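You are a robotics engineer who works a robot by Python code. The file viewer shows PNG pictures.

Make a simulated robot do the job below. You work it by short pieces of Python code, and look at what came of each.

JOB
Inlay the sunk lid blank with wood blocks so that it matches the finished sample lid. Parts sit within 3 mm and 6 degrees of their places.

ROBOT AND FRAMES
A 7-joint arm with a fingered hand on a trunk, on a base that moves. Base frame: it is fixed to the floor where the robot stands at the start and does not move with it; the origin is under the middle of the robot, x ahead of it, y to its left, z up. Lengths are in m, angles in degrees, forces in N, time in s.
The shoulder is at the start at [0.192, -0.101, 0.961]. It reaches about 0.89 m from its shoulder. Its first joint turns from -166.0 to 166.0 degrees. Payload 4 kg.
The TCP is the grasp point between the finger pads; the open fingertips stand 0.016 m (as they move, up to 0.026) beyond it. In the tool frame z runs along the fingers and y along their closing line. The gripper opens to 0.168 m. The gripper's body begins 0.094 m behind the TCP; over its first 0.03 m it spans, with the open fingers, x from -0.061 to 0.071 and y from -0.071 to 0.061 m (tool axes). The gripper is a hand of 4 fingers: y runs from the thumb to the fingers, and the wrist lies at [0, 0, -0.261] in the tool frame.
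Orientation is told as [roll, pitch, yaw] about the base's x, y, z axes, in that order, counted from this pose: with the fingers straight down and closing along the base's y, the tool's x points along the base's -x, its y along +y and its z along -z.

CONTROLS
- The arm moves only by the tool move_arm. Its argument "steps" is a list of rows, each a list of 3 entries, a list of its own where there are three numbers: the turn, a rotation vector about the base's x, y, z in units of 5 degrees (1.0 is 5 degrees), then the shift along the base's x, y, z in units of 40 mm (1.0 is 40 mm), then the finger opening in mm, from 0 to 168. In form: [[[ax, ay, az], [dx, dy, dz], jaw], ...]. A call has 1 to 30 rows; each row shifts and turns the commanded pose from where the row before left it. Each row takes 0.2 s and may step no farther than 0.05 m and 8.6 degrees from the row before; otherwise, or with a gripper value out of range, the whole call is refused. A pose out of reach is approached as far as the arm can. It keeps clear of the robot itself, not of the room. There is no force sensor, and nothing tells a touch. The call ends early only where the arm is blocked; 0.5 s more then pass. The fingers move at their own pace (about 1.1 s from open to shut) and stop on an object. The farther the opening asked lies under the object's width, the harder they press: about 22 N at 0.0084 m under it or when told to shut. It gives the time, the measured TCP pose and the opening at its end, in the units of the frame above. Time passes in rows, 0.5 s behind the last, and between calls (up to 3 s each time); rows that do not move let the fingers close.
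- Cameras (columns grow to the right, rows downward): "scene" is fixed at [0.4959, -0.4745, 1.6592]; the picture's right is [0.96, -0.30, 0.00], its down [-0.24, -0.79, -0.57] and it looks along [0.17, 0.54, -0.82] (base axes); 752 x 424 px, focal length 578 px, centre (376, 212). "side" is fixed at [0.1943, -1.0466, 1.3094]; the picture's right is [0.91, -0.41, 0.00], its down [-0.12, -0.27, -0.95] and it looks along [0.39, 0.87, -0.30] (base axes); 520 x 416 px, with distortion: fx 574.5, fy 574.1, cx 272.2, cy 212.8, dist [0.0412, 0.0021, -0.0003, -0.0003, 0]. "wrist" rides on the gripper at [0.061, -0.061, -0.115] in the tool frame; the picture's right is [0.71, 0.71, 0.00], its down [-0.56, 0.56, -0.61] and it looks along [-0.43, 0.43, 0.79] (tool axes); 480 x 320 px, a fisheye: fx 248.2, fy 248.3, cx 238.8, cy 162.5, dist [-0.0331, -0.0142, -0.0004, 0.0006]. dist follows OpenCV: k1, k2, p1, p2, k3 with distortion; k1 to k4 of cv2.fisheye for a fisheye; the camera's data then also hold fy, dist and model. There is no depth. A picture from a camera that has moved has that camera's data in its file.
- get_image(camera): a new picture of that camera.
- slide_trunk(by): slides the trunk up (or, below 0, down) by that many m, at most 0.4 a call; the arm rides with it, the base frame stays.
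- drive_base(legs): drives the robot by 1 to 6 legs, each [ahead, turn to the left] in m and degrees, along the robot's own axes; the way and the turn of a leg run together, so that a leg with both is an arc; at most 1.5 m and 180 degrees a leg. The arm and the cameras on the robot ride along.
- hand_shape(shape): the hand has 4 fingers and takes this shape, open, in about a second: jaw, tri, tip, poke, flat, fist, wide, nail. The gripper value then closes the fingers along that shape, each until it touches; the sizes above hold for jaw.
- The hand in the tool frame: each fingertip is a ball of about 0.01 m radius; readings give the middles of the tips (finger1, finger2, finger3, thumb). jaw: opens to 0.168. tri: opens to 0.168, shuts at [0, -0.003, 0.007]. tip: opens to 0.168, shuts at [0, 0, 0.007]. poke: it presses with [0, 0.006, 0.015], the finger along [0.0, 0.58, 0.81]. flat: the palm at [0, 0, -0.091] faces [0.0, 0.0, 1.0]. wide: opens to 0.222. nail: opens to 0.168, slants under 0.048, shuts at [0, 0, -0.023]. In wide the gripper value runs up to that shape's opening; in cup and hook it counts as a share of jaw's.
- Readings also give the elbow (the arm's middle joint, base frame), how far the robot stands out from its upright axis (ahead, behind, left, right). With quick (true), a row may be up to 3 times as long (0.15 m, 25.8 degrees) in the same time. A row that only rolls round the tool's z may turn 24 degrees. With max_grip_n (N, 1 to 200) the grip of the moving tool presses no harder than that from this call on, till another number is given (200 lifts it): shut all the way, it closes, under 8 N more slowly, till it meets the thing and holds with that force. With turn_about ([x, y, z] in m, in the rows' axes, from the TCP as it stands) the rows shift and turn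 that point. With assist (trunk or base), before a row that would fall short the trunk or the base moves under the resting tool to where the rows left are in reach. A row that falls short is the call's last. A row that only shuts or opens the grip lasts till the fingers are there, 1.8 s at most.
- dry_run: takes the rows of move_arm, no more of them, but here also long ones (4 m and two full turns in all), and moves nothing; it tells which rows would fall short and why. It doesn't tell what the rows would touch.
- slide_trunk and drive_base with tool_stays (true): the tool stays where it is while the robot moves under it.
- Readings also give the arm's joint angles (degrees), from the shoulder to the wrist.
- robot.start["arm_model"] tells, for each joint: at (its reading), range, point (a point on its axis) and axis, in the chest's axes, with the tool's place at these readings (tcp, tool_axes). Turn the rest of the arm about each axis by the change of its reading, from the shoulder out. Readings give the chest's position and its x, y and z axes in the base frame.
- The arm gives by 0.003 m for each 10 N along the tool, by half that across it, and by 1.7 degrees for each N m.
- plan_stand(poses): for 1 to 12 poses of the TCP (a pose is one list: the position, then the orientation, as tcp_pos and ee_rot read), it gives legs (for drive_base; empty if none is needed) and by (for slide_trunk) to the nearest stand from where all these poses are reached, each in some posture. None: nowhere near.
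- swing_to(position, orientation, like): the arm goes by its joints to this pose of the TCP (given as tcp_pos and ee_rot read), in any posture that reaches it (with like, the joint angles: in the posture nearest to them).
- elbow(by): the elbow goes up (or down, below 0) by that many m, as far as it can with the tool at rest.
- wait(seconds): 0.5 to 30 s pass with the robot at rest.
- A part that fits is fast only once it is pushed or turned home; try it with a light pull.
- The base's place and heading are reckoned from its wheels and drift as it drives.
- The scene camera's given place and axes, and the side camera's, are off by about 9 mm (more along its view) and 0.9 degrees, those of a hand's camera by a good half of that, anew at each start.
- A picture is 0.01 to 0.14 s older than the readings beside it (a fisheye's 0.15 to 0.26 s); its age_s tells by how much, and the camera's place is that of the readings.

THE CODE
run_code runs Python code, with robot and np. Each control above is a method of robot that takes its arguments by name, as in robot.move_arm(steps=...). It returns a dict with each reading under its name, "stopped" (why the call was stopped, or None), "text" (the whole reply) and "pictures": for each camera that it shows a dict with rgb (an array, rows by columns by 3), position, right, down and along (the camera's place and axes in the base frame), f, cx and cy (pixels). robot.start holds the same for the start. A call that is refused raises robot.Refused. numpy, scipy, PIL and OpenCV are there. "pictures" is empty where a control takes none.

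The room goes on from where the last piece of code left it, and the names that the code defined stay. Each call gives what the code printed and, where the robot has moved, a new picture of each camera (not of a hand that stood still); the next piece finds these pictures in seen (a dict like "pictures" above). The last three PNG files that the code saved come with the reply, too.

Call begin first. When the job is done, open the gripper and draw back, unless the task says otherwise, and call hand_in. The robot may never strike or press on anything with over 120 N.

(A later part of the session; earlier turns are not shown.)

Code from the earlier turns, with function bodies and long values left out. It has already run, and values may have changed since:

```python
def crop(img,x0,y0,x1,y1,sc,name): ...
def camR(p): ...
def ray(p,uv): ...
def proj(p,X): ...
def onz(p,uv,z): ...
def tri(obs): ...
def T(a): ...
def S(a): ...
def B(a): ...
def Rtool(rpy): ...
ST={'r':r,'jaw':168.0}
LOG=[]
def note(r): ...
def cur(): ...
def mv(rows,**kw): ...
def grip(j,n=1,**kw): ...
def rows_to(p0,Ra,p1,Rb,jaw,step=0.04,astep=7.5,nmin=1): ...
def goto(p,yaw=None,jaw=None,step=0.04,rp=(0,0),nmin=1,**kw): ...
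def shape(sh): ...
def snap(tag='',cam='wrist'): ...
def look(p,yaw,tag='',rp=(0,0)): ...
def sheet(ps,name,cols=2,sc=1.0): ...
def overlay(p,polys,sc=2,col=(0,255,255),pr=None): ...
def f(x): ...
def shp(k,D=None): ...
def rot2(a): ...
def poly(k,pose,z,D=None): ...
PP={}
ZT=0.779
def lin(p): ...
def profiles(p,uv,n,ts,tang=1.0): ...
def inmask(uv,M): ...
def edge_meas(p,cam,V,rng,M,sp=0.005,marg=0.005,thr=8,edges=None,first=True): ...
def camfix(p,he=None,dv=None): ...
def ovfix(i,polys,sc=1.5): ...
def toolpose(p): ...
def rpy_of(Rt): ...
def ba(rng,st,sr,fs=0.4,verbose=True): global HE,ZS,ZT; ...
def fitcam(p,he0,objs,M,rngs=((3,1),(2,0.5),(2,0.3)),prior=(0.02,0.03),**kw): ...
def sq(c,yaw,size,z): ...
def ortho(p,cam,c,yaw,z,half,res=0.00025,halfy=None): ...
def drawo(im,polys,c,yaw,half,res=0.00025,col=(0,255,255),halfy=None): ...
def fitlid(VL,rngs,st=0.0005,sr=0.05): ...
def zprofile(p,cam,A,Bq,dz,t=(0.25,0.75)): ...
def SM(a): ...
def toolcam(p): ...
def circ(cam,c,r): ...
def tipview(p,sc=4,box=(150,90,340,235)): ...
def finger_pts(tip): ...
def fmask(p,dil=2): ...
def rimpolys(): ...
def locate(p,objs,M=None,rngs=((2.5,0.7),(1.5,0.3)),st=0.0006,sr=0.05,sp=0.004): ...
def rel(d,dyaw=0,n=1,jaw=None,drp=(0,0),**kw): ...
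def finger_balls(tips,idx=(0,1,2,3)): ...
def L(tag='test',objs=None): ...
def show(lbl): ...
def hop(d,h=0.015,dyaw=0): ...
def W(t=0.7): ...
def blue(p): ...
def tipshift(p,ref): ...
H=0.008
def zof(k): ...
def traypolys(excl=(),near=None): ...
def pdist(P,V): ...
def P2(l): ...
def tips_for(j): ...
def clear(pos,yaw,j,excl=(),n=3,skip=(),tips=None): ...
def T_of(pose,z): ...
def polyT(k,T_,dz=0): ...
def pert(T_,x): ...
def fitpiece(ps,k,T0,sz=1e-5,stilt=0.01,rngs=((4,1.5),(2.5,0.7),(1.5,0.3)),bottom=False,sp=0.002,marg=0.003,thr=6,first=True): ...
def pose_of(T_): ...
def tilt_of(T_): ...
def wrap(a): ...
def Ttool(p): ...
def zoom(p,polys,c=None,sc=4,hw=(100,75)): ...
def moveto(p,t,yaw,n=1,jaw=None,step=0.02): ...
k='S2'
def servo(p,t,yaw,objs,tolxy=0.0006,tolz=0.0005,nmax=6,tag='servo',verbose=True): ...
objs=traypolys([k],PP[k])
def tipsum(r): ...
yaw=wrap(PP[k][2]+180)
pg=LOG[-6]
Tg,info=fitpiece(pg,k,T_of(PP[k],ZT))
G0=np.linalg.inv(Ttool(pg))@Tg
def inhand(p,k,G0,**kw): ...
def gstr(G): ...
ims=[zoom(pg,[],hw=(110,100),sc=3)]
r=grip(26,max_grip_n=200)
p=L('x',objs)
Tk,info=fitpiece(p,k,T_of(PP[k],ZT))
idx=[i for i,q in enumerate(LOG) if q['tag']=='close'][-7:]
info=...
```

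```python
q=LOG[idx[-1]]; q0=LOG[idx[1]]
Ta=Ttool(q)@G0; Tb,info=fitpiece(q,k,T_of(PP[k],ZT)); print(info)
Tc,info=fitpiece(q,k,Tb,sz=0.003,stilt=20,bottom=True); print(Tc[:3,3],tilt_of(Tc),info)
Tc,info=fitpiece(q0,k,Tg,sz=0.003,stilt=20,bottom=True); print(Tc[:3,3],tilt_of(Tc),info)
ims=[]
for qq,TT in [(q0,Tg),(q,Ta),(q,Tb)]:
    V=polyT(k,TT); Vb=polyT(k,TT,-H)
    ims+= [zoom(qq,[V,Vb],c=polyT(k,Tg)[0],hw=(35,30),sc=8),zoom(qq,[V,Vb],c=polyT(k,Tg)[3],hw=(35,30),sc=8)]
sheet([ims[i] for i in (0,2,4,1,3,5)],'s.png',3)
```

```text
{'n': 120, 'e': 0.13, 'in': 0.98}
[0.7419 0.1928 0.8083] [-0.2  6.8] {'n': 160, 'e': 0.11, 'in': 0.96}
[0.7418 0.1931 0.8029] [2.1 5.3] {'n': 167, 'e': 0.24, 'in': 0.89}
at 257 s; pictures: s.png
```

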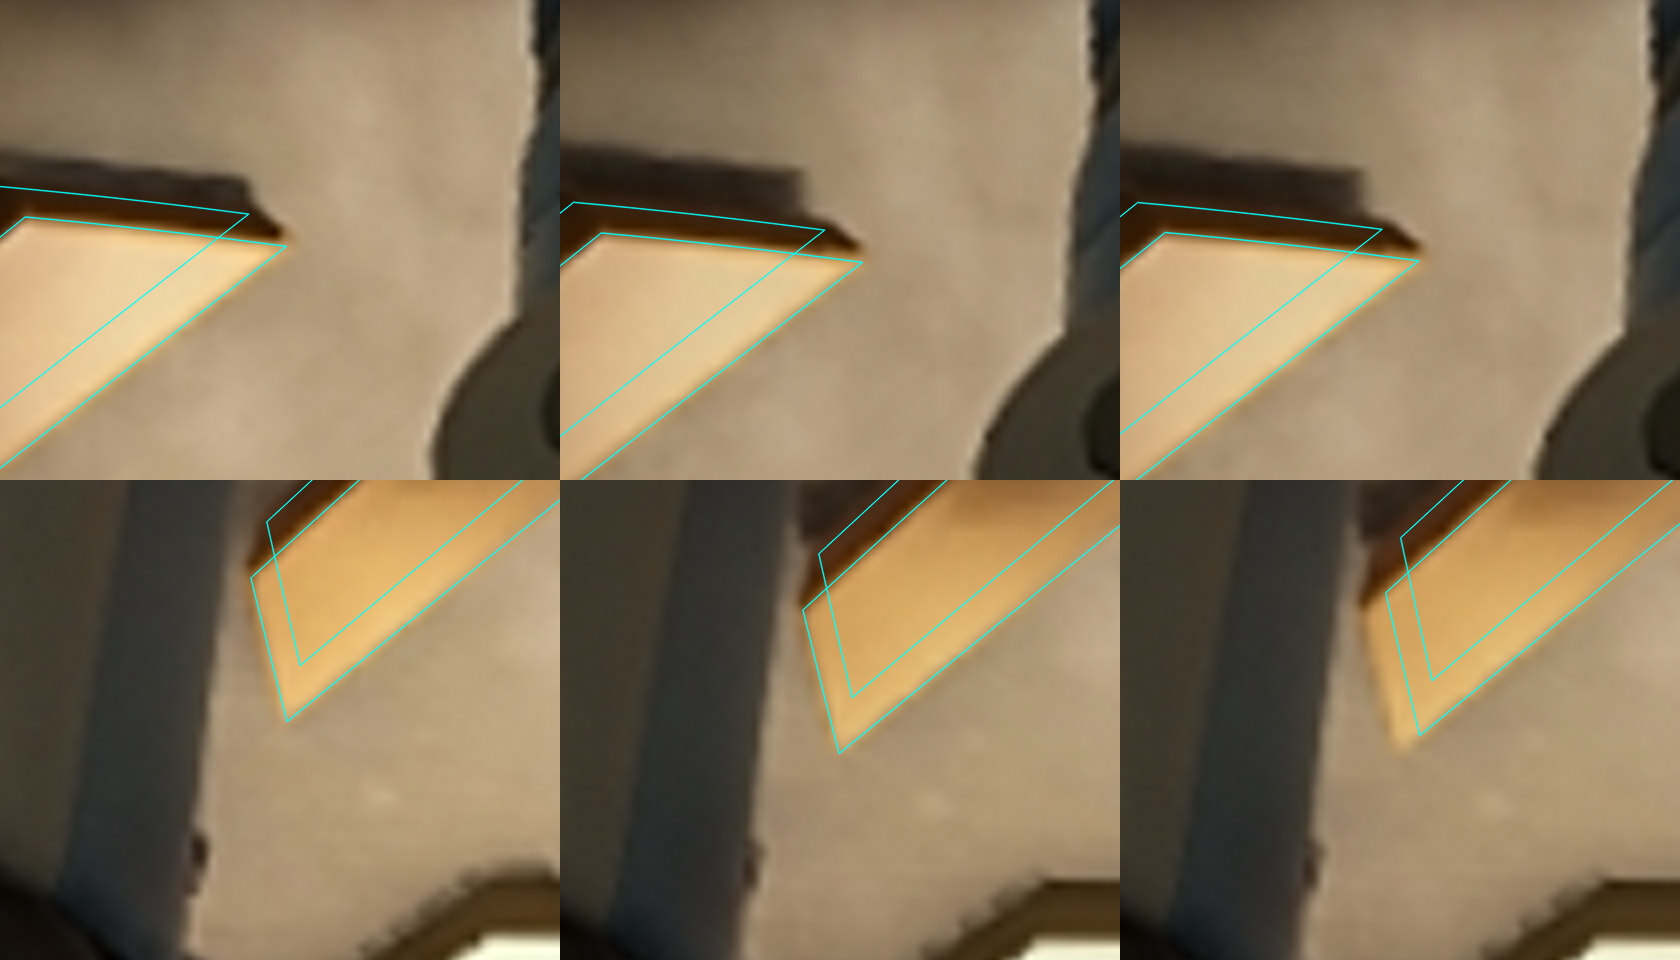

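```python
goto(np.r_[PP[k][:2],0.88]); 
print(robot.dry_run(steps=[[[0,0,0],[(0.72-0.742)/.04,(0.43-0.196)/.04,0],26]])['text'])
goto((0.72,0.43,0.88),-5); r=shape('nail'); r=grip(26); r=W(1.0); print(tipsum(r),r['joint angles'])
goto((0.72,0.43,0.80)); r=W(); ref=snap('nailtest'); print(toolpose(ref)[0],tipsum(r))
for i in range(9):
    rel([0,0,-0.003]); r=W(); p=snap('nailtest'); print(toolpose(p)[0],r['tcp_pos'],tipsum(r))
    if toolpose(p)[0][2]>0.80-0.003*(i+1)+0.005: break
```

```text
every row is in reach
fingertips at the last pose, as now bent (base frame): [[0.597, 0.442, 0.893], [0.723, 0.451, 0.873], [0.844, 0.417, 0.892], [0.718, 0.407, 0.873]]
w 26.8 f2 [ -0.5  23.1 -23. ] th [ -0.4 -22.6 -23.2] side [124. -13.] [-124.  -12.] t 264.6 [-66.6, 31.4, 42.7, 68.4, -0.3, 68.9, -49.6]
[0.7206 0.4302 0.8018] w 26.8 f2 [ -0.3  22.7 -23.1] th [ -0.4 -22.6 -23.2] side [124. -13.] [-124.  -12.] t 266.2
[0.7204 0.4297 0.7986] [0.7211, 0.4291, 0.7982] w 26.8 f2 [ -0.3  22.7 -23.1] th [ -0.4 -22.6 -23.2] side [124. -13.] [-124.  -12.] t 267.5
[0.7214 0.4301 0.7949] [0.7217, 0.4294, 0.7946] w 26.8 f2 [ -0.3  22.7 -23.1] th [ -0.4 -22.6 -23.2] side [124. -13.] [-124.  -12.] t 268.7
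[0.7219 0.4294 0.7919] [0.7213, 0.4293, 0.7932] w 26.8 f2 [ -0.3  22.7 -23.1] th [ -0.4 -22.6 -23.2] side [124. -13.] [-124.  -12.] t 269.9
[0.7241 0.428  0.7895] [0.7227, 0.4273, 0.7891] w 26.8 f2 [ -0.3  22.7 -23.1] th [ -0.4 -22.6 -23.2] side [124. -13.] [-124.  -12.] t 271.1
[0.7243 0.429  0.7867] [0.7231, 0.4283, 0.7859] w 26.8 f2 [ -0.3  22.7 -23.1] th [ -0.4 -22.6 -23.2] side [124. -13.] [-124.  -12.] t 272.4
[0.7243 0.4274 0.7831] [0.724, 0.4279, 0.7826] w 26.8 f2 [ -0.3  22.7 -23.1] th [ -0.4 -22.6 -23.2] side [124. -13.] [-124.  -12.] t 273.5
[0.725  0.4281 0.7809] [0.7234, 0.4275, 0.781] w 26.8 f2 [ -0.3  22.7 -23.1] th [ -0.4 -22.6 -23.2] side [124. -13.] [-124.  -12.] t 274.9
[0.7254 0.4305 0.7783] [0.7239, 0.4295, 0.7779] w 26.8 f2 [ -0.3  22.7 -23.1] th [ -0.4 -22.6 -23.2] side [124. -13.] [-124.  -12.] t 276.1
[0.7261 0.43   0.7763] [0.7247, 0.4299, 0.7748] w 26.8 f2 [ -0.3  22.7 -23.1] th [ -0.4 -22.6 -23.2] side [126. -14.] [-125.  -14.] t 277.5
at 278 s; pictures: scene, wrist, side
```

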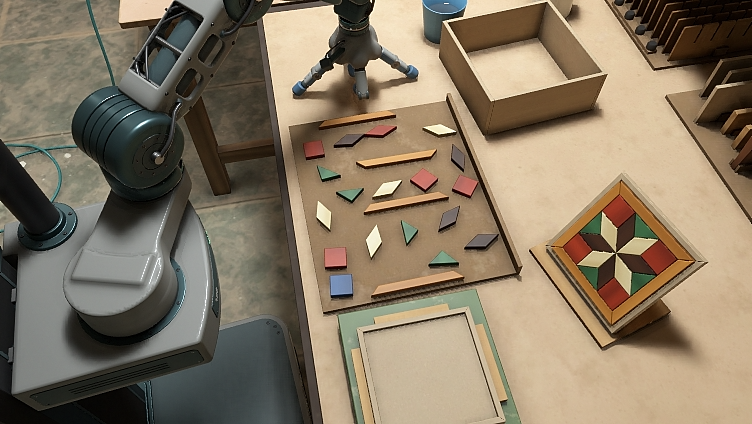

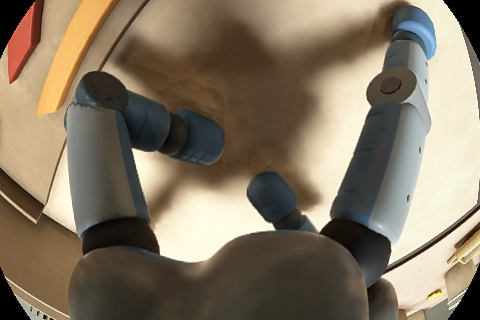

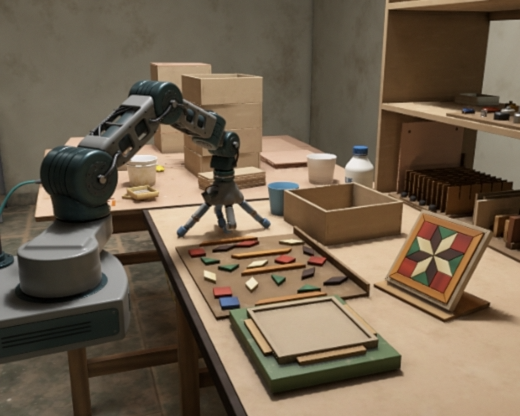

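```python
zc=0.7748
for i in range(6):
    rel([0,0,-0.002]); zc-=0.002; r=W(); p=snap('nailtest'); z=(toolpose(p)[0][2]+r['tcp_pos'][2])/2; print(round(zc,4),round(z,4),r['ee_rot'],tipsum(r),r['trunk travel left (down, up)'])
    if z>zc+0.004: break
a=robot.get_image(camera='side')['pictures']['side']['rgb']; crop(a,165,170,285,250,8,'s.png')
rel([0,0,0.03],n=3); r=W(); print(tipsum(r))
```

```text
0.7728 0.7741 [0.1, -0.1, -5.0] w 26.8 f2 [ -0.3  22.7 -23.1] th [ -0.4 -22.6 -23.2] side [126. -14.] [-124.  -14.] t 278.7 [-0.524, 0.066]
0.7708 0.773 [0.1, 0.1, -5.0] w 26.8 f2 [ -0.3  22.7 -23.1] th [ -0.4 -22.6 -23.2] side [125. -14.] [-124.  -14.] t 280.2 [-0.524, 0.066]
0.7688 0.7744 [0.3, 0.3, -4.9] w 26.8 f2 [ -0.3  22.7 -23.1] th [ -0.4 -22.6 -23.2] side [125. -13.] [-126.  -15.] t 281.6 [-0.524, 0.066]
w 26.8 f2 [ -0.3  22.7 -23.1] th [ -0.4 -22.6 -23.2] side [123. -11.] [-124.  -13.] t 283.3
at 283 s; pictures: scene, wrist, side, s.png
```

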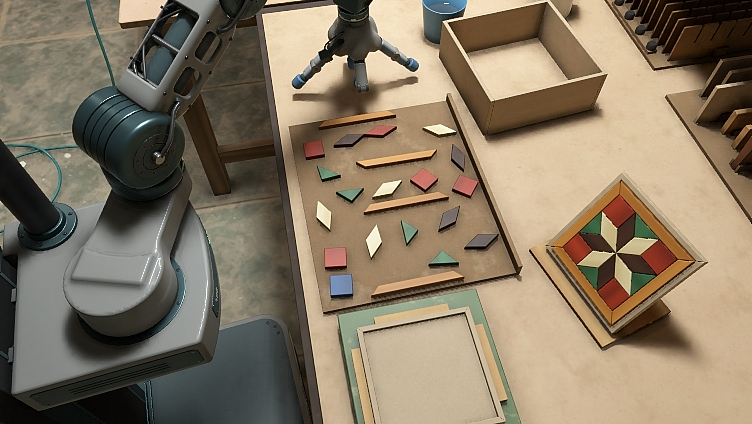

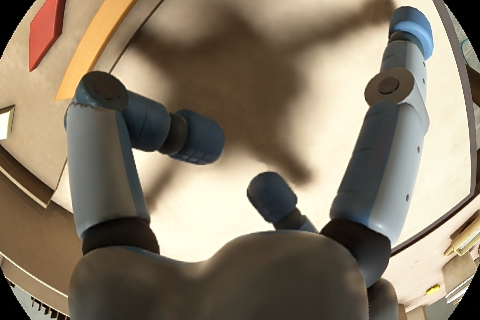

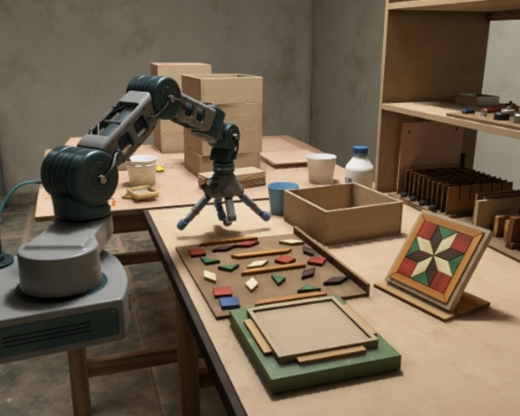

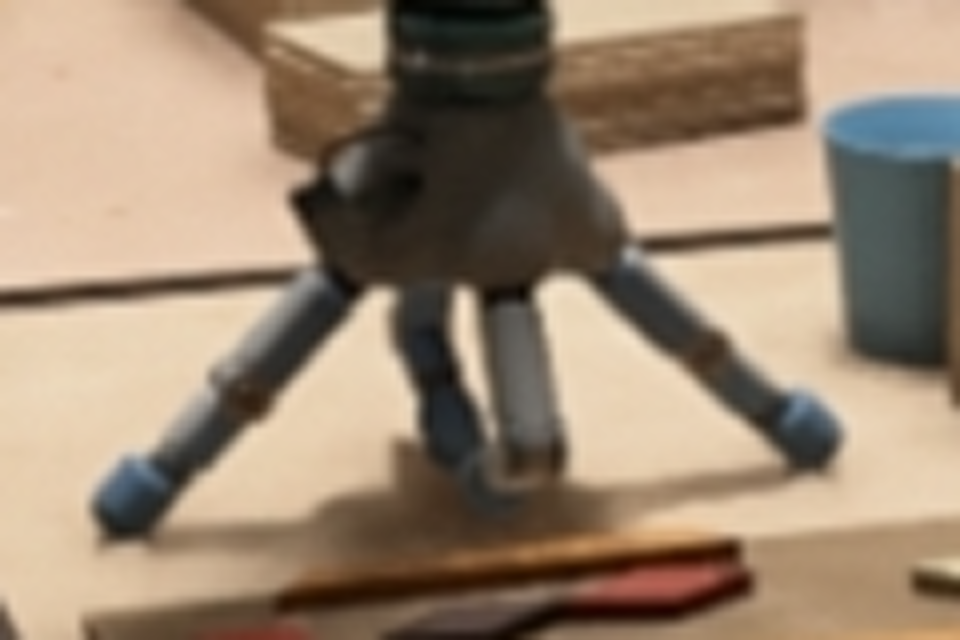

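```python
goto((0.72,0.43,0.88)); shape('tip'); grip(24)
yaw=wrap(PP[k][2]+180); goto(np.r_[PP[k][:2],0.88],yaw); goto(np.r_[PP[k][:2],0.825]); r=W(); print(tipsum(r))
p=L('pick',objs); Tk,info=fitpiece(p,k,T_of(PP[k],ZT)); print(pose_of(Tk)-PP[k],info); PP[k]=pose_of(Tk)
p=servo(p,np.r_[PP[k][:2],0.8105],yaw,objs,0.0006,0.001)
zc=0.8068; rel([0,0,zc-p['t'][2]]); r=W(); p=L('x',objs); print(p['t'],tipsum(r)); ref=p
r=grip(0,max_grip_n=1.5); r=W(1.0); p=L('x',objs); print(p['t'],tipsum(r)); ref=p
for i in range(3):
    rel([0,0,-0.001]); r=W(); p=L('press',objs); Tk,info=fitpiece(p,k,T_of(PP[k],ZT)); print(p['t'],tipsum(r),tipshift(p,ref),pose_of(Tk)-PP[k])
G0=np.linalg.inv(Ttool(p))@Tk; pg=p; print(gstr(G0)); ims=[zoom(p,[polyT(k,Tk)],hw=(110,100),sc=3)]
for dz,t in [(0.002,0.6),(0.002,0.6),(0.002,0.6),(0.003,0.6),(0,3),(0,3),(0,3)]:
    if dz: rel([0,0,dz],n=2)
    r=W(t); p=L('lift',objs); G,info=inhand(p,k,G0); print(p['t'],tipsum(r),gstr(G),info,tipshift(p,ref))
ims.append(zoom(p,[polyT(k,Ttool(p)@G0)],hw=(110,100),sc=3)); sheet(ims,'s.png',2)
```

```text
w 23.8 f2 [ 0.9 21.3  7.3] th [  0.4 -21.2   7.2] side [124. -12.] [-124.  -12.] t 291.4
[-0.0002  0.     -0.0617] {'n': 138, 'e': 0.17, 'in': 0.96}
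servo 4 [-0.38 -0.15 -0.41] [-0.19 -0.19 -5.67] 176
[0.7408 0.1968 0.8077] w 23.8 f2 [ 0.9 21.3  7.3] th [  0.4 -21.2   7.2] side [124. -12.] [-124.  -12.] t 297.9
[0.7408 0.1967 0.808 ] w 12.3 f2 [ 0.2 14.5  6.5] th [  0.4 -14.5   7.4] side [121. -10.] [-120.   -9.] t 300.2
[0.7408 0.1967 0.8074] w 12.3 f2 [ 0.2 14.5  6.5] th [  0.4 -14.5   7.4] side [121. -10.] [-120.   -9.] t 301.4 [ 0.05  0.01 -0.17  0.05] [0.0003 0.0008 0.023 ]
[0.7408 0.1967 0.8069] w 12.4 f2 [ 0.2 14.5  6.5] th [  0.4 -14.5   7.4] side [121. -10.] [-120.   -9.] t 302.5 [ 0.08 -0.07 -0.5  -0.2 ] [0.0001 0.0008 0.0504]
[0.7407 0.1963 0.8066] w 12.8 f2 [ 0.2 16.2  7.1] th [ -0.7 -14.    6.8] side [121. -10.] [-120.   -9.] t 303.6 [0.53 0.49 0.05 0.22] [0.0003 0.0007 0.0831]
[-0.92  1.12  6.38] yaw 0.12 tilt [-0.3 -0.2]
[0.7406 0.1963 0.8072] w 12.5 f2 [ 0.2 16.2  7.1] th [  0.6 -14.8   7.1] side [121. -10.] [-120.   -9.] t 304.8 [-0.83  0.75  6.38] yaw 0.01 tilt [-0.3 -0.2] {'n': 125, 'e': 0.24, 'in': 0.97} [ 0.2   0.04 -0.05  0.1 ]
[0.7406 0.1966 0.8082] w 10.6 f2 [ 0.1 15.   7.4] th [  0.6 -14.8   7.1] side [121. -10.] [-120.   -9.] t 306.0 [-1.08  0.15  6.39] yaw -0.02 tilt [-0.3 -0.2] {'n': 123, 'e': 0.28, 'in': 0.84} [ 0.24  0.2   0.07 -0.14]
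[0.7406 0.1967 0.8101] w 11.1 f2 [ 0.5 14.9  6.5] th [ -0.1 -14.5   5.6] side [121. -10.] [-120.   -9.] t 307.3 [-1.28 -0.83  6.39] yaw -0.11 tilt [-0.3 -0.2] {'n': 120, 'e': 0.3, 'in': 0.77} [1.36 1.63 0.86 0.13]
[0.741  0.1969 0.8153] w 0.0 f2 [0. 9. 7.] th [ 0.3 -7.   6.6] side [123. -12.] [-123.  -12.] t 308.8 [1.95 1.32 6.37] yaw -1.14 tilt [-0.3 -0.2] {'n': 21, 'e': 0.22, 'in': 0.76} [ 9.59  8.12 -3.28 -4.94]
[0.7411 0.1966 0.815 ] w 0.0 f2 [0. 9. 7.] th [ 0.3 -7.   6.6] side [120. -10.] [-122.   -9.] t 311.8 [-0.38 -1.89  6.39] yaw -0.03 tilt [-0.3 -0.2] {'n': 52, 'e': 0.19, 'in': 0.65} [10.51  8.74 -4.57 -5.23]
[0.7411 0.1966 0.815 ] w 0.0 f2 [0. 9. 7.] th [ 0.3 -7.   6.6] side [120. -10.] [-122.   -9.] t 314.8 [-0.25 -2.06  6.39] yaw 0.21 tilt [-0.3 -0.2] {'n': 53, 'e': 0.2, 'in': 0.66} [10.54  8.81 -4.5  -5.21]
[0.7411 0.1966 0.815 ] w 0.0 f2 [0. 9. 7.] th [ 0.3 -7.   6.6] side [120. -10.] [-122.   -9.] t 317.8 [-0.21 -2.13  6.39] yaw 0.30 tilt [-0.3 -0.2] {'n': 54, 'e': 0.16, 'in': 0.69} [10.48  8.81 -4.58 -5.14]
at 318 s; pictures: scene, wrist, side, s.png
```

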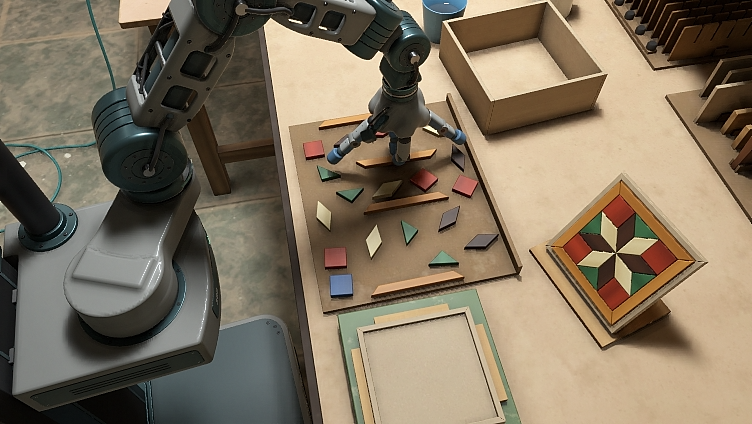

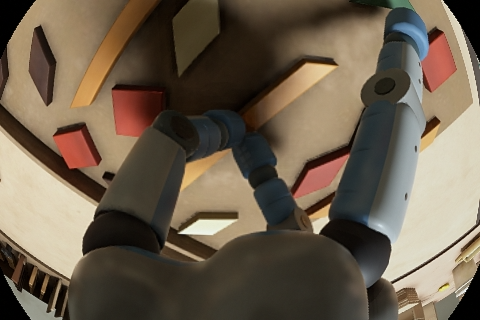

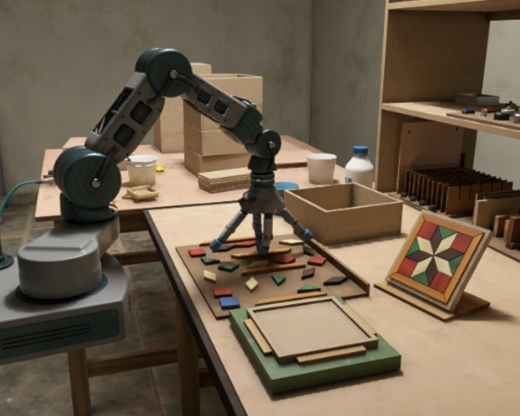

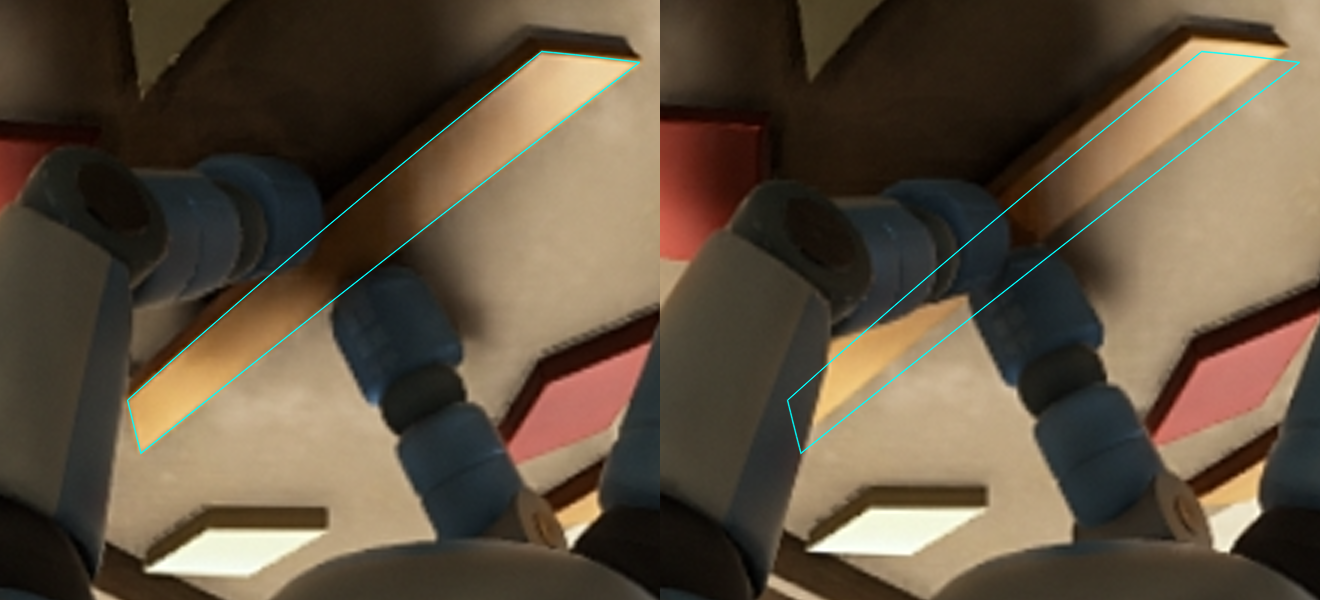

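```python
def refit(p,k):
    Tk,info=fitpiece(p,k,T_of(PP[k],ZT)); d=pose_of(Tk)-PP[k]; d[2]=wrap(d[2]); print(k,'moved',np.round(d*[1000,1000,1],2),info); PP[k]=pose_of(Tk); return Tk
rel([0,0,0.006]); grip(24,max_grip_n=200); W(1.0)
p=L('pick',objs); refit(p,k); yaw=wrap(PP[k][2]+180)
p=servo(p,np.r_[PP[k][:2],0.8105],yaw,objs,0.0006,0.001)
zc=0.8055; rel([0,0,zc-p['t'][2]]); r=W(); p=L('x',objs); print(p['t'],tipsum(r))
for F in (2.5,4,5.5):
    r=grip(0,max_grip_n=F); r=W(1.2); p=L('x',objs)
    if F==2.5: ref=p
    Tk,info=fitpiece(p,k,T_of(PP[k],ZT)); print(F,p['t'],tipsum(r),tipshift(p,ref),pose_of(Tk)-PP[k],info)
G0=np.linalg.inv(Ttool(p))@Tk; pg=p; print(gstr(G0)); ims=[zoom(p,[polyT(k,Tk)],hw=(110,100),sc=3)]
for dz,t in [(0.002,0.6),(0.002,0.6),(0.002,0.6),(0,3),(0,3),(0,3)]:
    if dz: rel([0,0,dz],n=2)
    r=W(t); p=L('lift',objs); G,info=inhand(p,k,G0); print(p['t'],tipsum(r),gstr(G),info,tipshift(p,ref))
ims.append(zoom(p,[polyT(k,Ttool(p)@G0)],hw=(110,100),sc=3)); sheet(ims,'s.png',2)
```

```text
S2 moved [ 0.25  1.18 -0.03] {'n': 140, 'e': 0.18, 'in': 0.98}
servo 2 [ 0.4   0.42 -0.47] [-0.19 -0.19 -6.15] 180
[0.7424 0.1992 0.807 ] w 23.6 f2 [-0.1 20.9  7.4] th [ -0.3 -21.9   7.4] side [124. -13.] [-124.  -13.] t 323.9
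2.5 [0.7425 0.1992 0.8075] w 8.4 f2 [-0.2 15.2  7.2] th [  0.  -15.3   7.2] side [114.  -6.] [-114.   -5.] t 326.5 [ 0.  0. -0. -0.] [ 0.0001  0.0019 -0.0959] {'n': 127, 'e': 0.19, 'in': 0.98}
4 [0.7426 0.1992 0.8073] w 8.9 f2 [-0.2 15.2  7.2] th [  0.  -15.3   7.2] side [107.   0.] [-107.    0.] t 328.3 [ 0.27  0.25 -0.49  0.02] [ 0.0003  0.0019 -0.092 ] {'n': 127, 'e': 0.19, 'in': 0.96}
5.5 [0.7426 0.1992 0.8073] w 9.1 f2 [-0.2 15.2  7.2] th [ -0.3 -13.7   7.6] side [100.   3.] [-100.    4.] t 330.2 [ 0.45  0.72 -0.33  0.23] [ 0.0003  0.0019 -0.1049] {'n': 121, 'e': 0.23, 'in': 0.95}
[0.64 0.45 7.14] yaw -0.21 tilt [-0.3 -0.2]
[0.7435 0.199  0.8112] w 9.2 f2 [0.5 8.2 3.7] th [  0.3 -10.7   4. ] side [99.  4.] [-100.    3.] t 331.7 [-0.21 -1.87  7.14] yaw -0.32 tilt [-0.3 -0.2] {'n': 114, 'e': 0.39, 'in': 0.74} [ 4.96  6.49 -4.23 -0.39]
[0.7435 0.1989 0.8114] w 9.0 f2 [0.5 8.2 3.7] th [  0.3 -10.7   4. ] side [99.  4.] [-100.    4.] t 332.9 [-0.27 -1.86  7.14] yaw -0.38 tilt [-0.3 -0.2] {'n': 112, 'e': 0.42, 'in': 0.72} [ 5.19  6.74 -4.24 -0.75]
[0.7426 0.1979 0.8137] w 0.3 f2 [-0.3  7.4  7.2] th [ 0.8 -9.   6.8] side [122. -12.] [-123.  -12.] t 334.1 [ 3.5  -2.07  7.13] yaw 1.54 tilt [-0.3 -0.2] {'n': 24, 'e': 0.33, 'in': 0.71} [ 6.08  6.63 -3.55 -2.45]
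[0.7429 0.1976 0.8147] w 0.3 f2 [0.4 7.3 6.5] th [ 0.3 -8.1  7. ] side [100.   4.] [-100.    4.] t 337.1 [3.05 0.62 7.12] yaw -0.99 tilt [-0.3 -0.2] {'n': 29, 'e': 0.76, 'in': 0.41} [ 7.89  7.21 -5.86 -5.31]
[0.7428 0.1976 0.8147] w 0.3 f2 [0.4 7.3 6.5] th [ 0.3 -8.1  7. ] side [100.   4.] [-100.    4.] t 340.1 [5.7  1.43 7.11] yaw 0.49 tilt [-0.3 -0.2] {'n': 30, 'e': 0.36, 'in': 0.7} [ 7.89  7.2  -5.95 -5.31]
[0.7428 0.1976 0.8147] w 0.3 f2 [0.4 7.3 6.5] th [ 0.3 -8.1  7. ] side [100.   4.] [-100.    4.] t 343.1 [2.77 0.76 7.13] yaw -1.34 tilt [-0.3 -0.2] {'n': 31, 'e': 0.35, 'in': 0.58} [ 7.88  7.24 -5.92 -5.28]
at 343 s; pictures: scene, wrist, side, s.png
```

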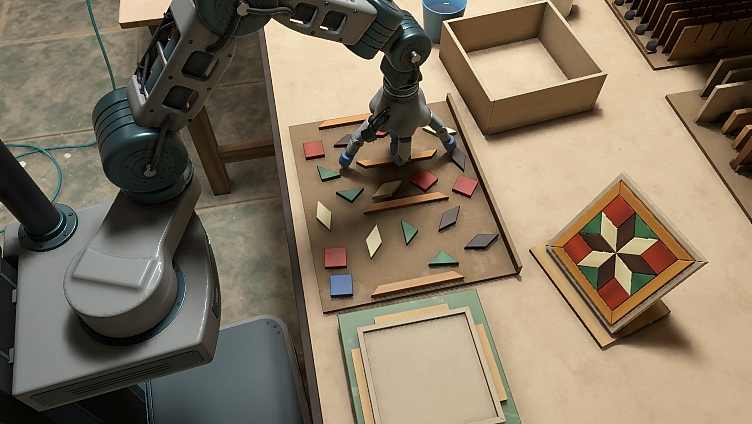

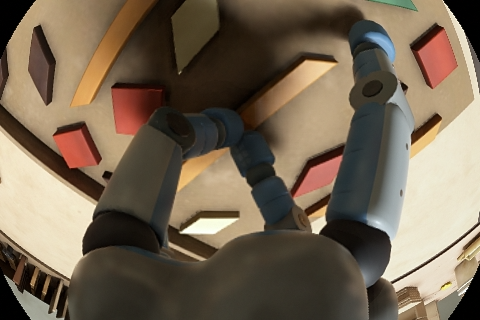

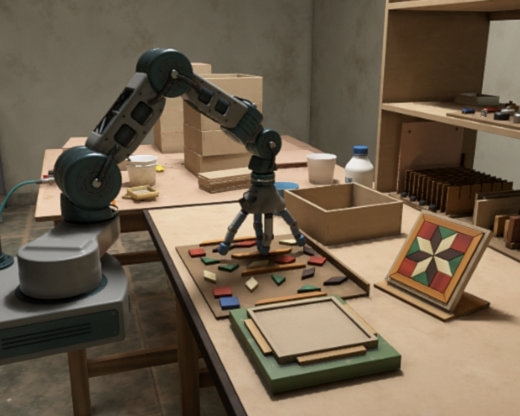

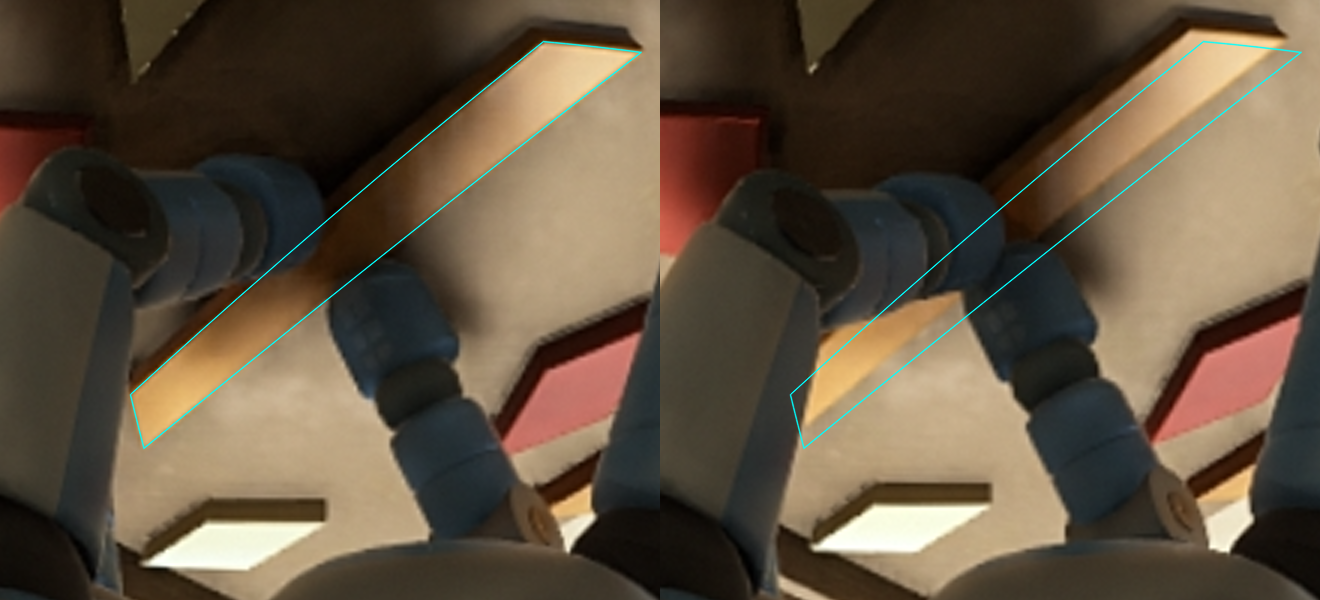

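```python
rel([0,0,0.008]); grip(22,max_grip_n=200); W(1.0)
p=L('pick',objs); refit(p,k); yaw=wrap(PP[k][2]+180)
for kk in ['G1','D2','C1']: print(kk,fitpiece(p,kk,T_of(PP[kk],ZT))[1],pose_of(fitpiece(p,kk,T_of(PP[kk],ZT))[0])-PP[kk])
p=servo(p,np.r_[PP[k][:2],0.813],yaw,objs,0.0006,0.001)
ey=Rtool([0,0,yaw])[:,1]; out=[]
for z in [0.8078,0.809,0.8105,0.812,0.813]:
    for sg in (1,-1):
        pm=Ttool(p); cpos=np.r_[PP[k][:2],z]
        rel([0,0,z-p['t'][2]]); W(0.5); p=L('x',objs)
        rel(np.r_[(cpos+sg*ey*(0.0065+(z-0.8078)*0.4)-p['t'])[:2],0],n=4); W(); p=L('prof',objs)
        Tk,info=fitpiece(p,k,T_of(PP[k]+np.r_[sg*ey[:2]*0.002,0],ZT),rngs=((6,2),(4,1.5),(2.5,0.7),(1.5,0.3))); PP[k]=pose_of(Tk); G=np.linalg.inv(Ttool(p))@Tk
        print(z,sg,p['t'],np.round(G[:3,3]*1000,2),info,tipsum(ST['r'])); out.append((sg,G[1,3],G[2,3]))
        rel(np.r_[(np.r_[PP[k][:2],0]-p['t'])[:2],0],n=2); W(0.5); p=L('x',objs)
```

```text
S2 moved [ 0.7  -2.45 -1.1 ] {'n': 133, 'e': 0.22, 'in': 1.0}
G1 {'n': 0, 'e': 9} [0. 0. 0.]
D2 {'n': 0, 'e': 9} [ 0.  0. -0.]
C1 {'n': 64, 'e': 0.15, 'in': 1.0} [-0.0006 -0.0001  0.1421]
servo 1 [-0.38  0.44  0.1 ] [ 0.16  0.24 -6.89] 185
0.8078 1 [0.7433 0.202  0.8084] [ 0.11 -3.89  8.23] {'n': 141, 'e': 0.17, 'in': 0.97} w 21.8 f2 [ 0.1 21.2  7.4] th [  0.1 -21.2   6.3] side [125. -13.] [-124.  -12.] t 350.3
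0.8078 -1 [0.7419 0.1922 0.8078] [-0.16  4.37  7.61] {'n': 139, 'e': 0.18, 'in': 0.99} w 21.9 f2 [ 0.1 21.2  7.4] th [  0.1 -21.2   6.3] side [125. -13.] [-124.  -12.] t 354.2
0.809 1 [0.7437 0.2039 0.8093] [ 0.11 -4.    9.13] {'n': 139, 'e': 0.18, 'in': 0.95} w 21.9 f2 [ 0.1 21.2  7.4] th [  0.1 -21.2   6.3] side [125. -13.] [-124.  -12.] t 358.2
0.809 -1 [0.7426 0.1932 0.8087] [0.24 4.8  8.52] {'n': 138, 'e': 0.18, 'in': 0.99} w 21.9 f2 [ 0.1 21.2  7.4] th [  0.1 -21.2   6.3] side [125. -13.] [-124.  -12.] t 362.0
0.8105 1 [0.7438 0.2059 0.8114] [-0.8  -5.63 11.22] {'n': 136, 'e': 0.18, 'in': 0.93} w 21.9 f2 [ 0.1 21.2  7.4] th [  0.1 -21.2   6.3] side [125. -13.] [-124.  -12.] t 366.1
0.8105 -1 [0.7435 0.1926 0.8111] [ 0.87  6.32 10.89] {'n': 139, 'e': 0.18, 'in': 1.0} w 21.9 f2 [ 0.1 21.2  7.4] th [  0.1 -21.2   6.3] side [125. -13.] [-124.  -12.] t 370.3
0.812 1 [0.7442 0.2068 0.8103] [-0.13 -4.62 10.09] {'n': 138, 'e': 0.18, 'in': 0.93} w 21.9 f2 [ 0.1 21.2  7.4] th [  0.1 -21.2   6.3] side [125. -13.] [-124.  -12.] t 374.2
0.812 -1 [0.741  0.1931 0.811 ] [-1.3   6.04 10.85] {'n': 139, 'e': 0.19, 'in': 1.0} w 21.9 f2 [ 0.1 21.2  7.4] th [  0.1 -21.2   6.3] side [125. -13.] [-124.  -12.] t 378.4
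0.813 1 [0.7446 0.2072 0.8124] [ 0.2  -6.63 12.23] {'n': 133, 'e': 0.2, 'in': 0.92} w 21.9 f2 [ 0.1 21.2  7.4] th [  0.1 -21.2   6.3] side [125. -13.] [-124.  -12.] t 382.6
0.813 -1 [0.7429 0.1915 0.8128] [ 0.5   7.51 12.63] {'n': 140, 'e': 0.18, 'in': 1.0} w 21.9 f2 [ 0.1 21.2  7.4] th [  0.1 -21.2   6.3] side [125. -13.] [-124.  -12.] t 386.6
at 388 s; pictures: scene, wrist, side
```

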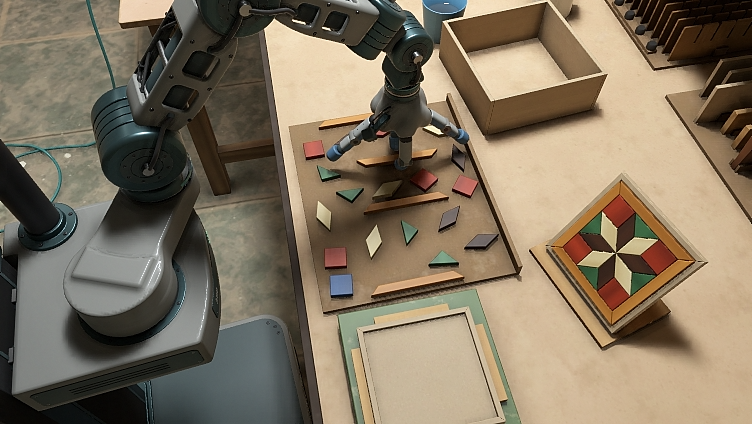

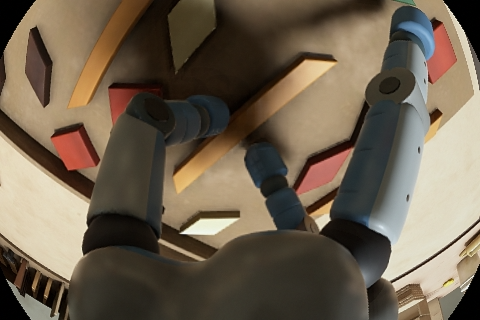

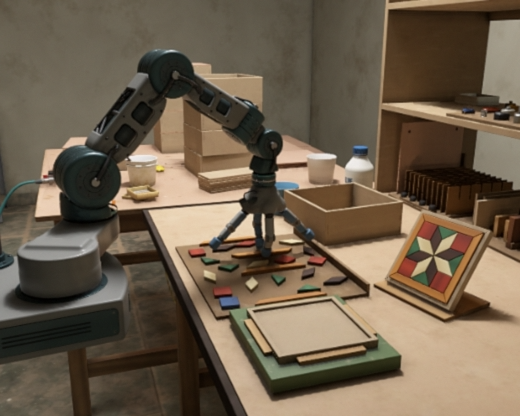

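```python
rel([0,0,0.02],n=2); W(0.5); p=L('x',objs); refit(p,k)
goto(np.r_[PP[k][:2],0.90]); goto((0.62,-0.15,0.95),-114)
sd=[];wr=[]
for sh in ['tri','flat','poke','fist','jaw']:
    r=shape(sh); print(sh,r['gripper_width'],np.round(np.array(r['fingertips'])*1000).tolist())
    for j in [168,100,50,25,10]:
        try: grip(j,max_grip_n=3)
        except robot.Refused as e: print(e); break
        r=W(0.8); print('  ',j,r['gripper_width'],np.round(np.array(r['fingertips'])*1000).astype(int).tolist())
        if j in(100,25):
            sd.append(robot.get_image(camera='side')['pictures']['side']['rgb'][150:300,210:380]); wr.append(snap('shape')['rgb'])
sheet(sd,'s2.png',4,2.5); sheet(wr,'s.png',4,0.9)
```

```text
S2 moved [ 0.11 -0.03 -0.03] {'n': 136, 'e': 0.15, 'in': 1.0}
tri 0.1673 [[95.0, -1.0, 7.0], [-0.0, 91.0, 7.0], [-94.0, -0.0, 6.0], [-0.0, -92.0, 7.0]]
   168 0.1677 [[94, 0, 7], [0, 94, 8], [-94, 0, 7], [0, -94, 7]]
   100 0.1002 [[59, -1, 7], [0, 61, 7], [-58, 0, 8], [0, -60, 7]]
   50 0.051 [[34, -1, 6], [0, 35, 6], [-34, 0, 6], [0, -34, 6]]
   25 0.0251 [[21, 0, 7], [0, 22, 7], [-21, 0, 7], [0, -22, 6]]
   10 0.0137 [[11, 0, 5], [0, 13, 4], [-11, 0, 5], [1, -14, 5]]
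flat 0.0 [[26.0, 0.0, 17.0], [0.0, 32.0, 17.0], [-25.0, 0.0, 17.0], [-0.0, 22.0, -3.0]]
   168 0.1605 [[26, 0, 17], [0, 37, 18], [-26, 0, 16], [0, 24, -5]]
   100 0.1605 [[26, 0, 17], [0, 37, 18], [-26, 0, 16], [0, 24, -5]]
   50 0.1605 [[26, 0, 17], [0, 37, 18], [-26, 0, 16], [0, 24, -5]]
   25 0.1605 [[26, 0, 17], [0, 37, 18], [-26, 0, 16], [0, 24, -5]]
   10 0.1605 [[26, 0, 17], [0, 37, 18], [-26, 0, 16], [0, 24, -5]]
poke 0.0 [[20.0, -1.0, -24.0], [0.0, 20.0, -22.0], [-19.0, 0.0, -22.0], [0.0, 4.0, 6.0]]
   168 0.0 [[21, -1, -25], [0, 20, -27], [-21, -1, -26], [0, 0, 7]]
   100 0.0 [[21, -1, -25], [0, 20, -27], [-21, -1, -26], [0, 0, 7]]
   50 0.0 [[21, -1, -25], [0, 20, -27], [-21, -1, -26], [0, 0, 7]]
   25 0.0 [[21, -1, -25], [0, 20, -27], [-21, -1, -26], [0, 0, 7]]
   10 0.0 [[21, -1, -25], [0, 20, -27], [-21, -1, -26], [0, 0, 7]]
fist 0.0 [[6.0, 0.0, 9.0], [-0.0, 17.0, 12.0], [-6.0, 0.0, 8.0], [1.0, 12.0, -6.0]]
   168 0.0 [[6, 1, 3], [0, 16, 8], [-6, 0, 3], [0, 11, -8]]
   100 0.0 [[6, -1, 2], [0, 16, 8], [-6, 0, 2], [0, 11, -9]]
   50 0.0 [[6, -1, 2], [0, 16, 8], [-6, 0, 2], [0, 11, -9]]
   25 0.0 [[5, 0, 1], [0, 16, 8], [-6, 0, 2], [0, 11, -9]]
   10 0.0 [[5, 0, 1], [0, 16, 8], [-6, 0, 2], [0, 11, -9]]
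jaw 0.1657 [[79.0, -0.0, 10.0], [-0.0, 75.0, 11.0], [-77.0, -0.0, 13.0], [0.0, -88.0, 8.0]]
   168 0.1669 [[93, 0, 8], [-1, 93, 7], [-93, 0, 7], [0, -92, 6]]
   100 0.0995 [[59, 0, 7], [0, 59, 7], [-60, 0, 6], [0, -59, 8]]
   50 0.0503 [[34, 0, 7], [0, 34, 7], [-36, 0, 7], [0, -35, 7]]
   25 0.0249 [[22, 0, 7], [0, 22, 6], [-22, 0, 7], [1, -22, 6]]
   10 0.0103 [[14, -1, 7], [0, 14, 6], [-14, 0, 7], [0, -15, 6]]
at 497 s; pictures: scene, wrist, side, s2.png, s.png
```

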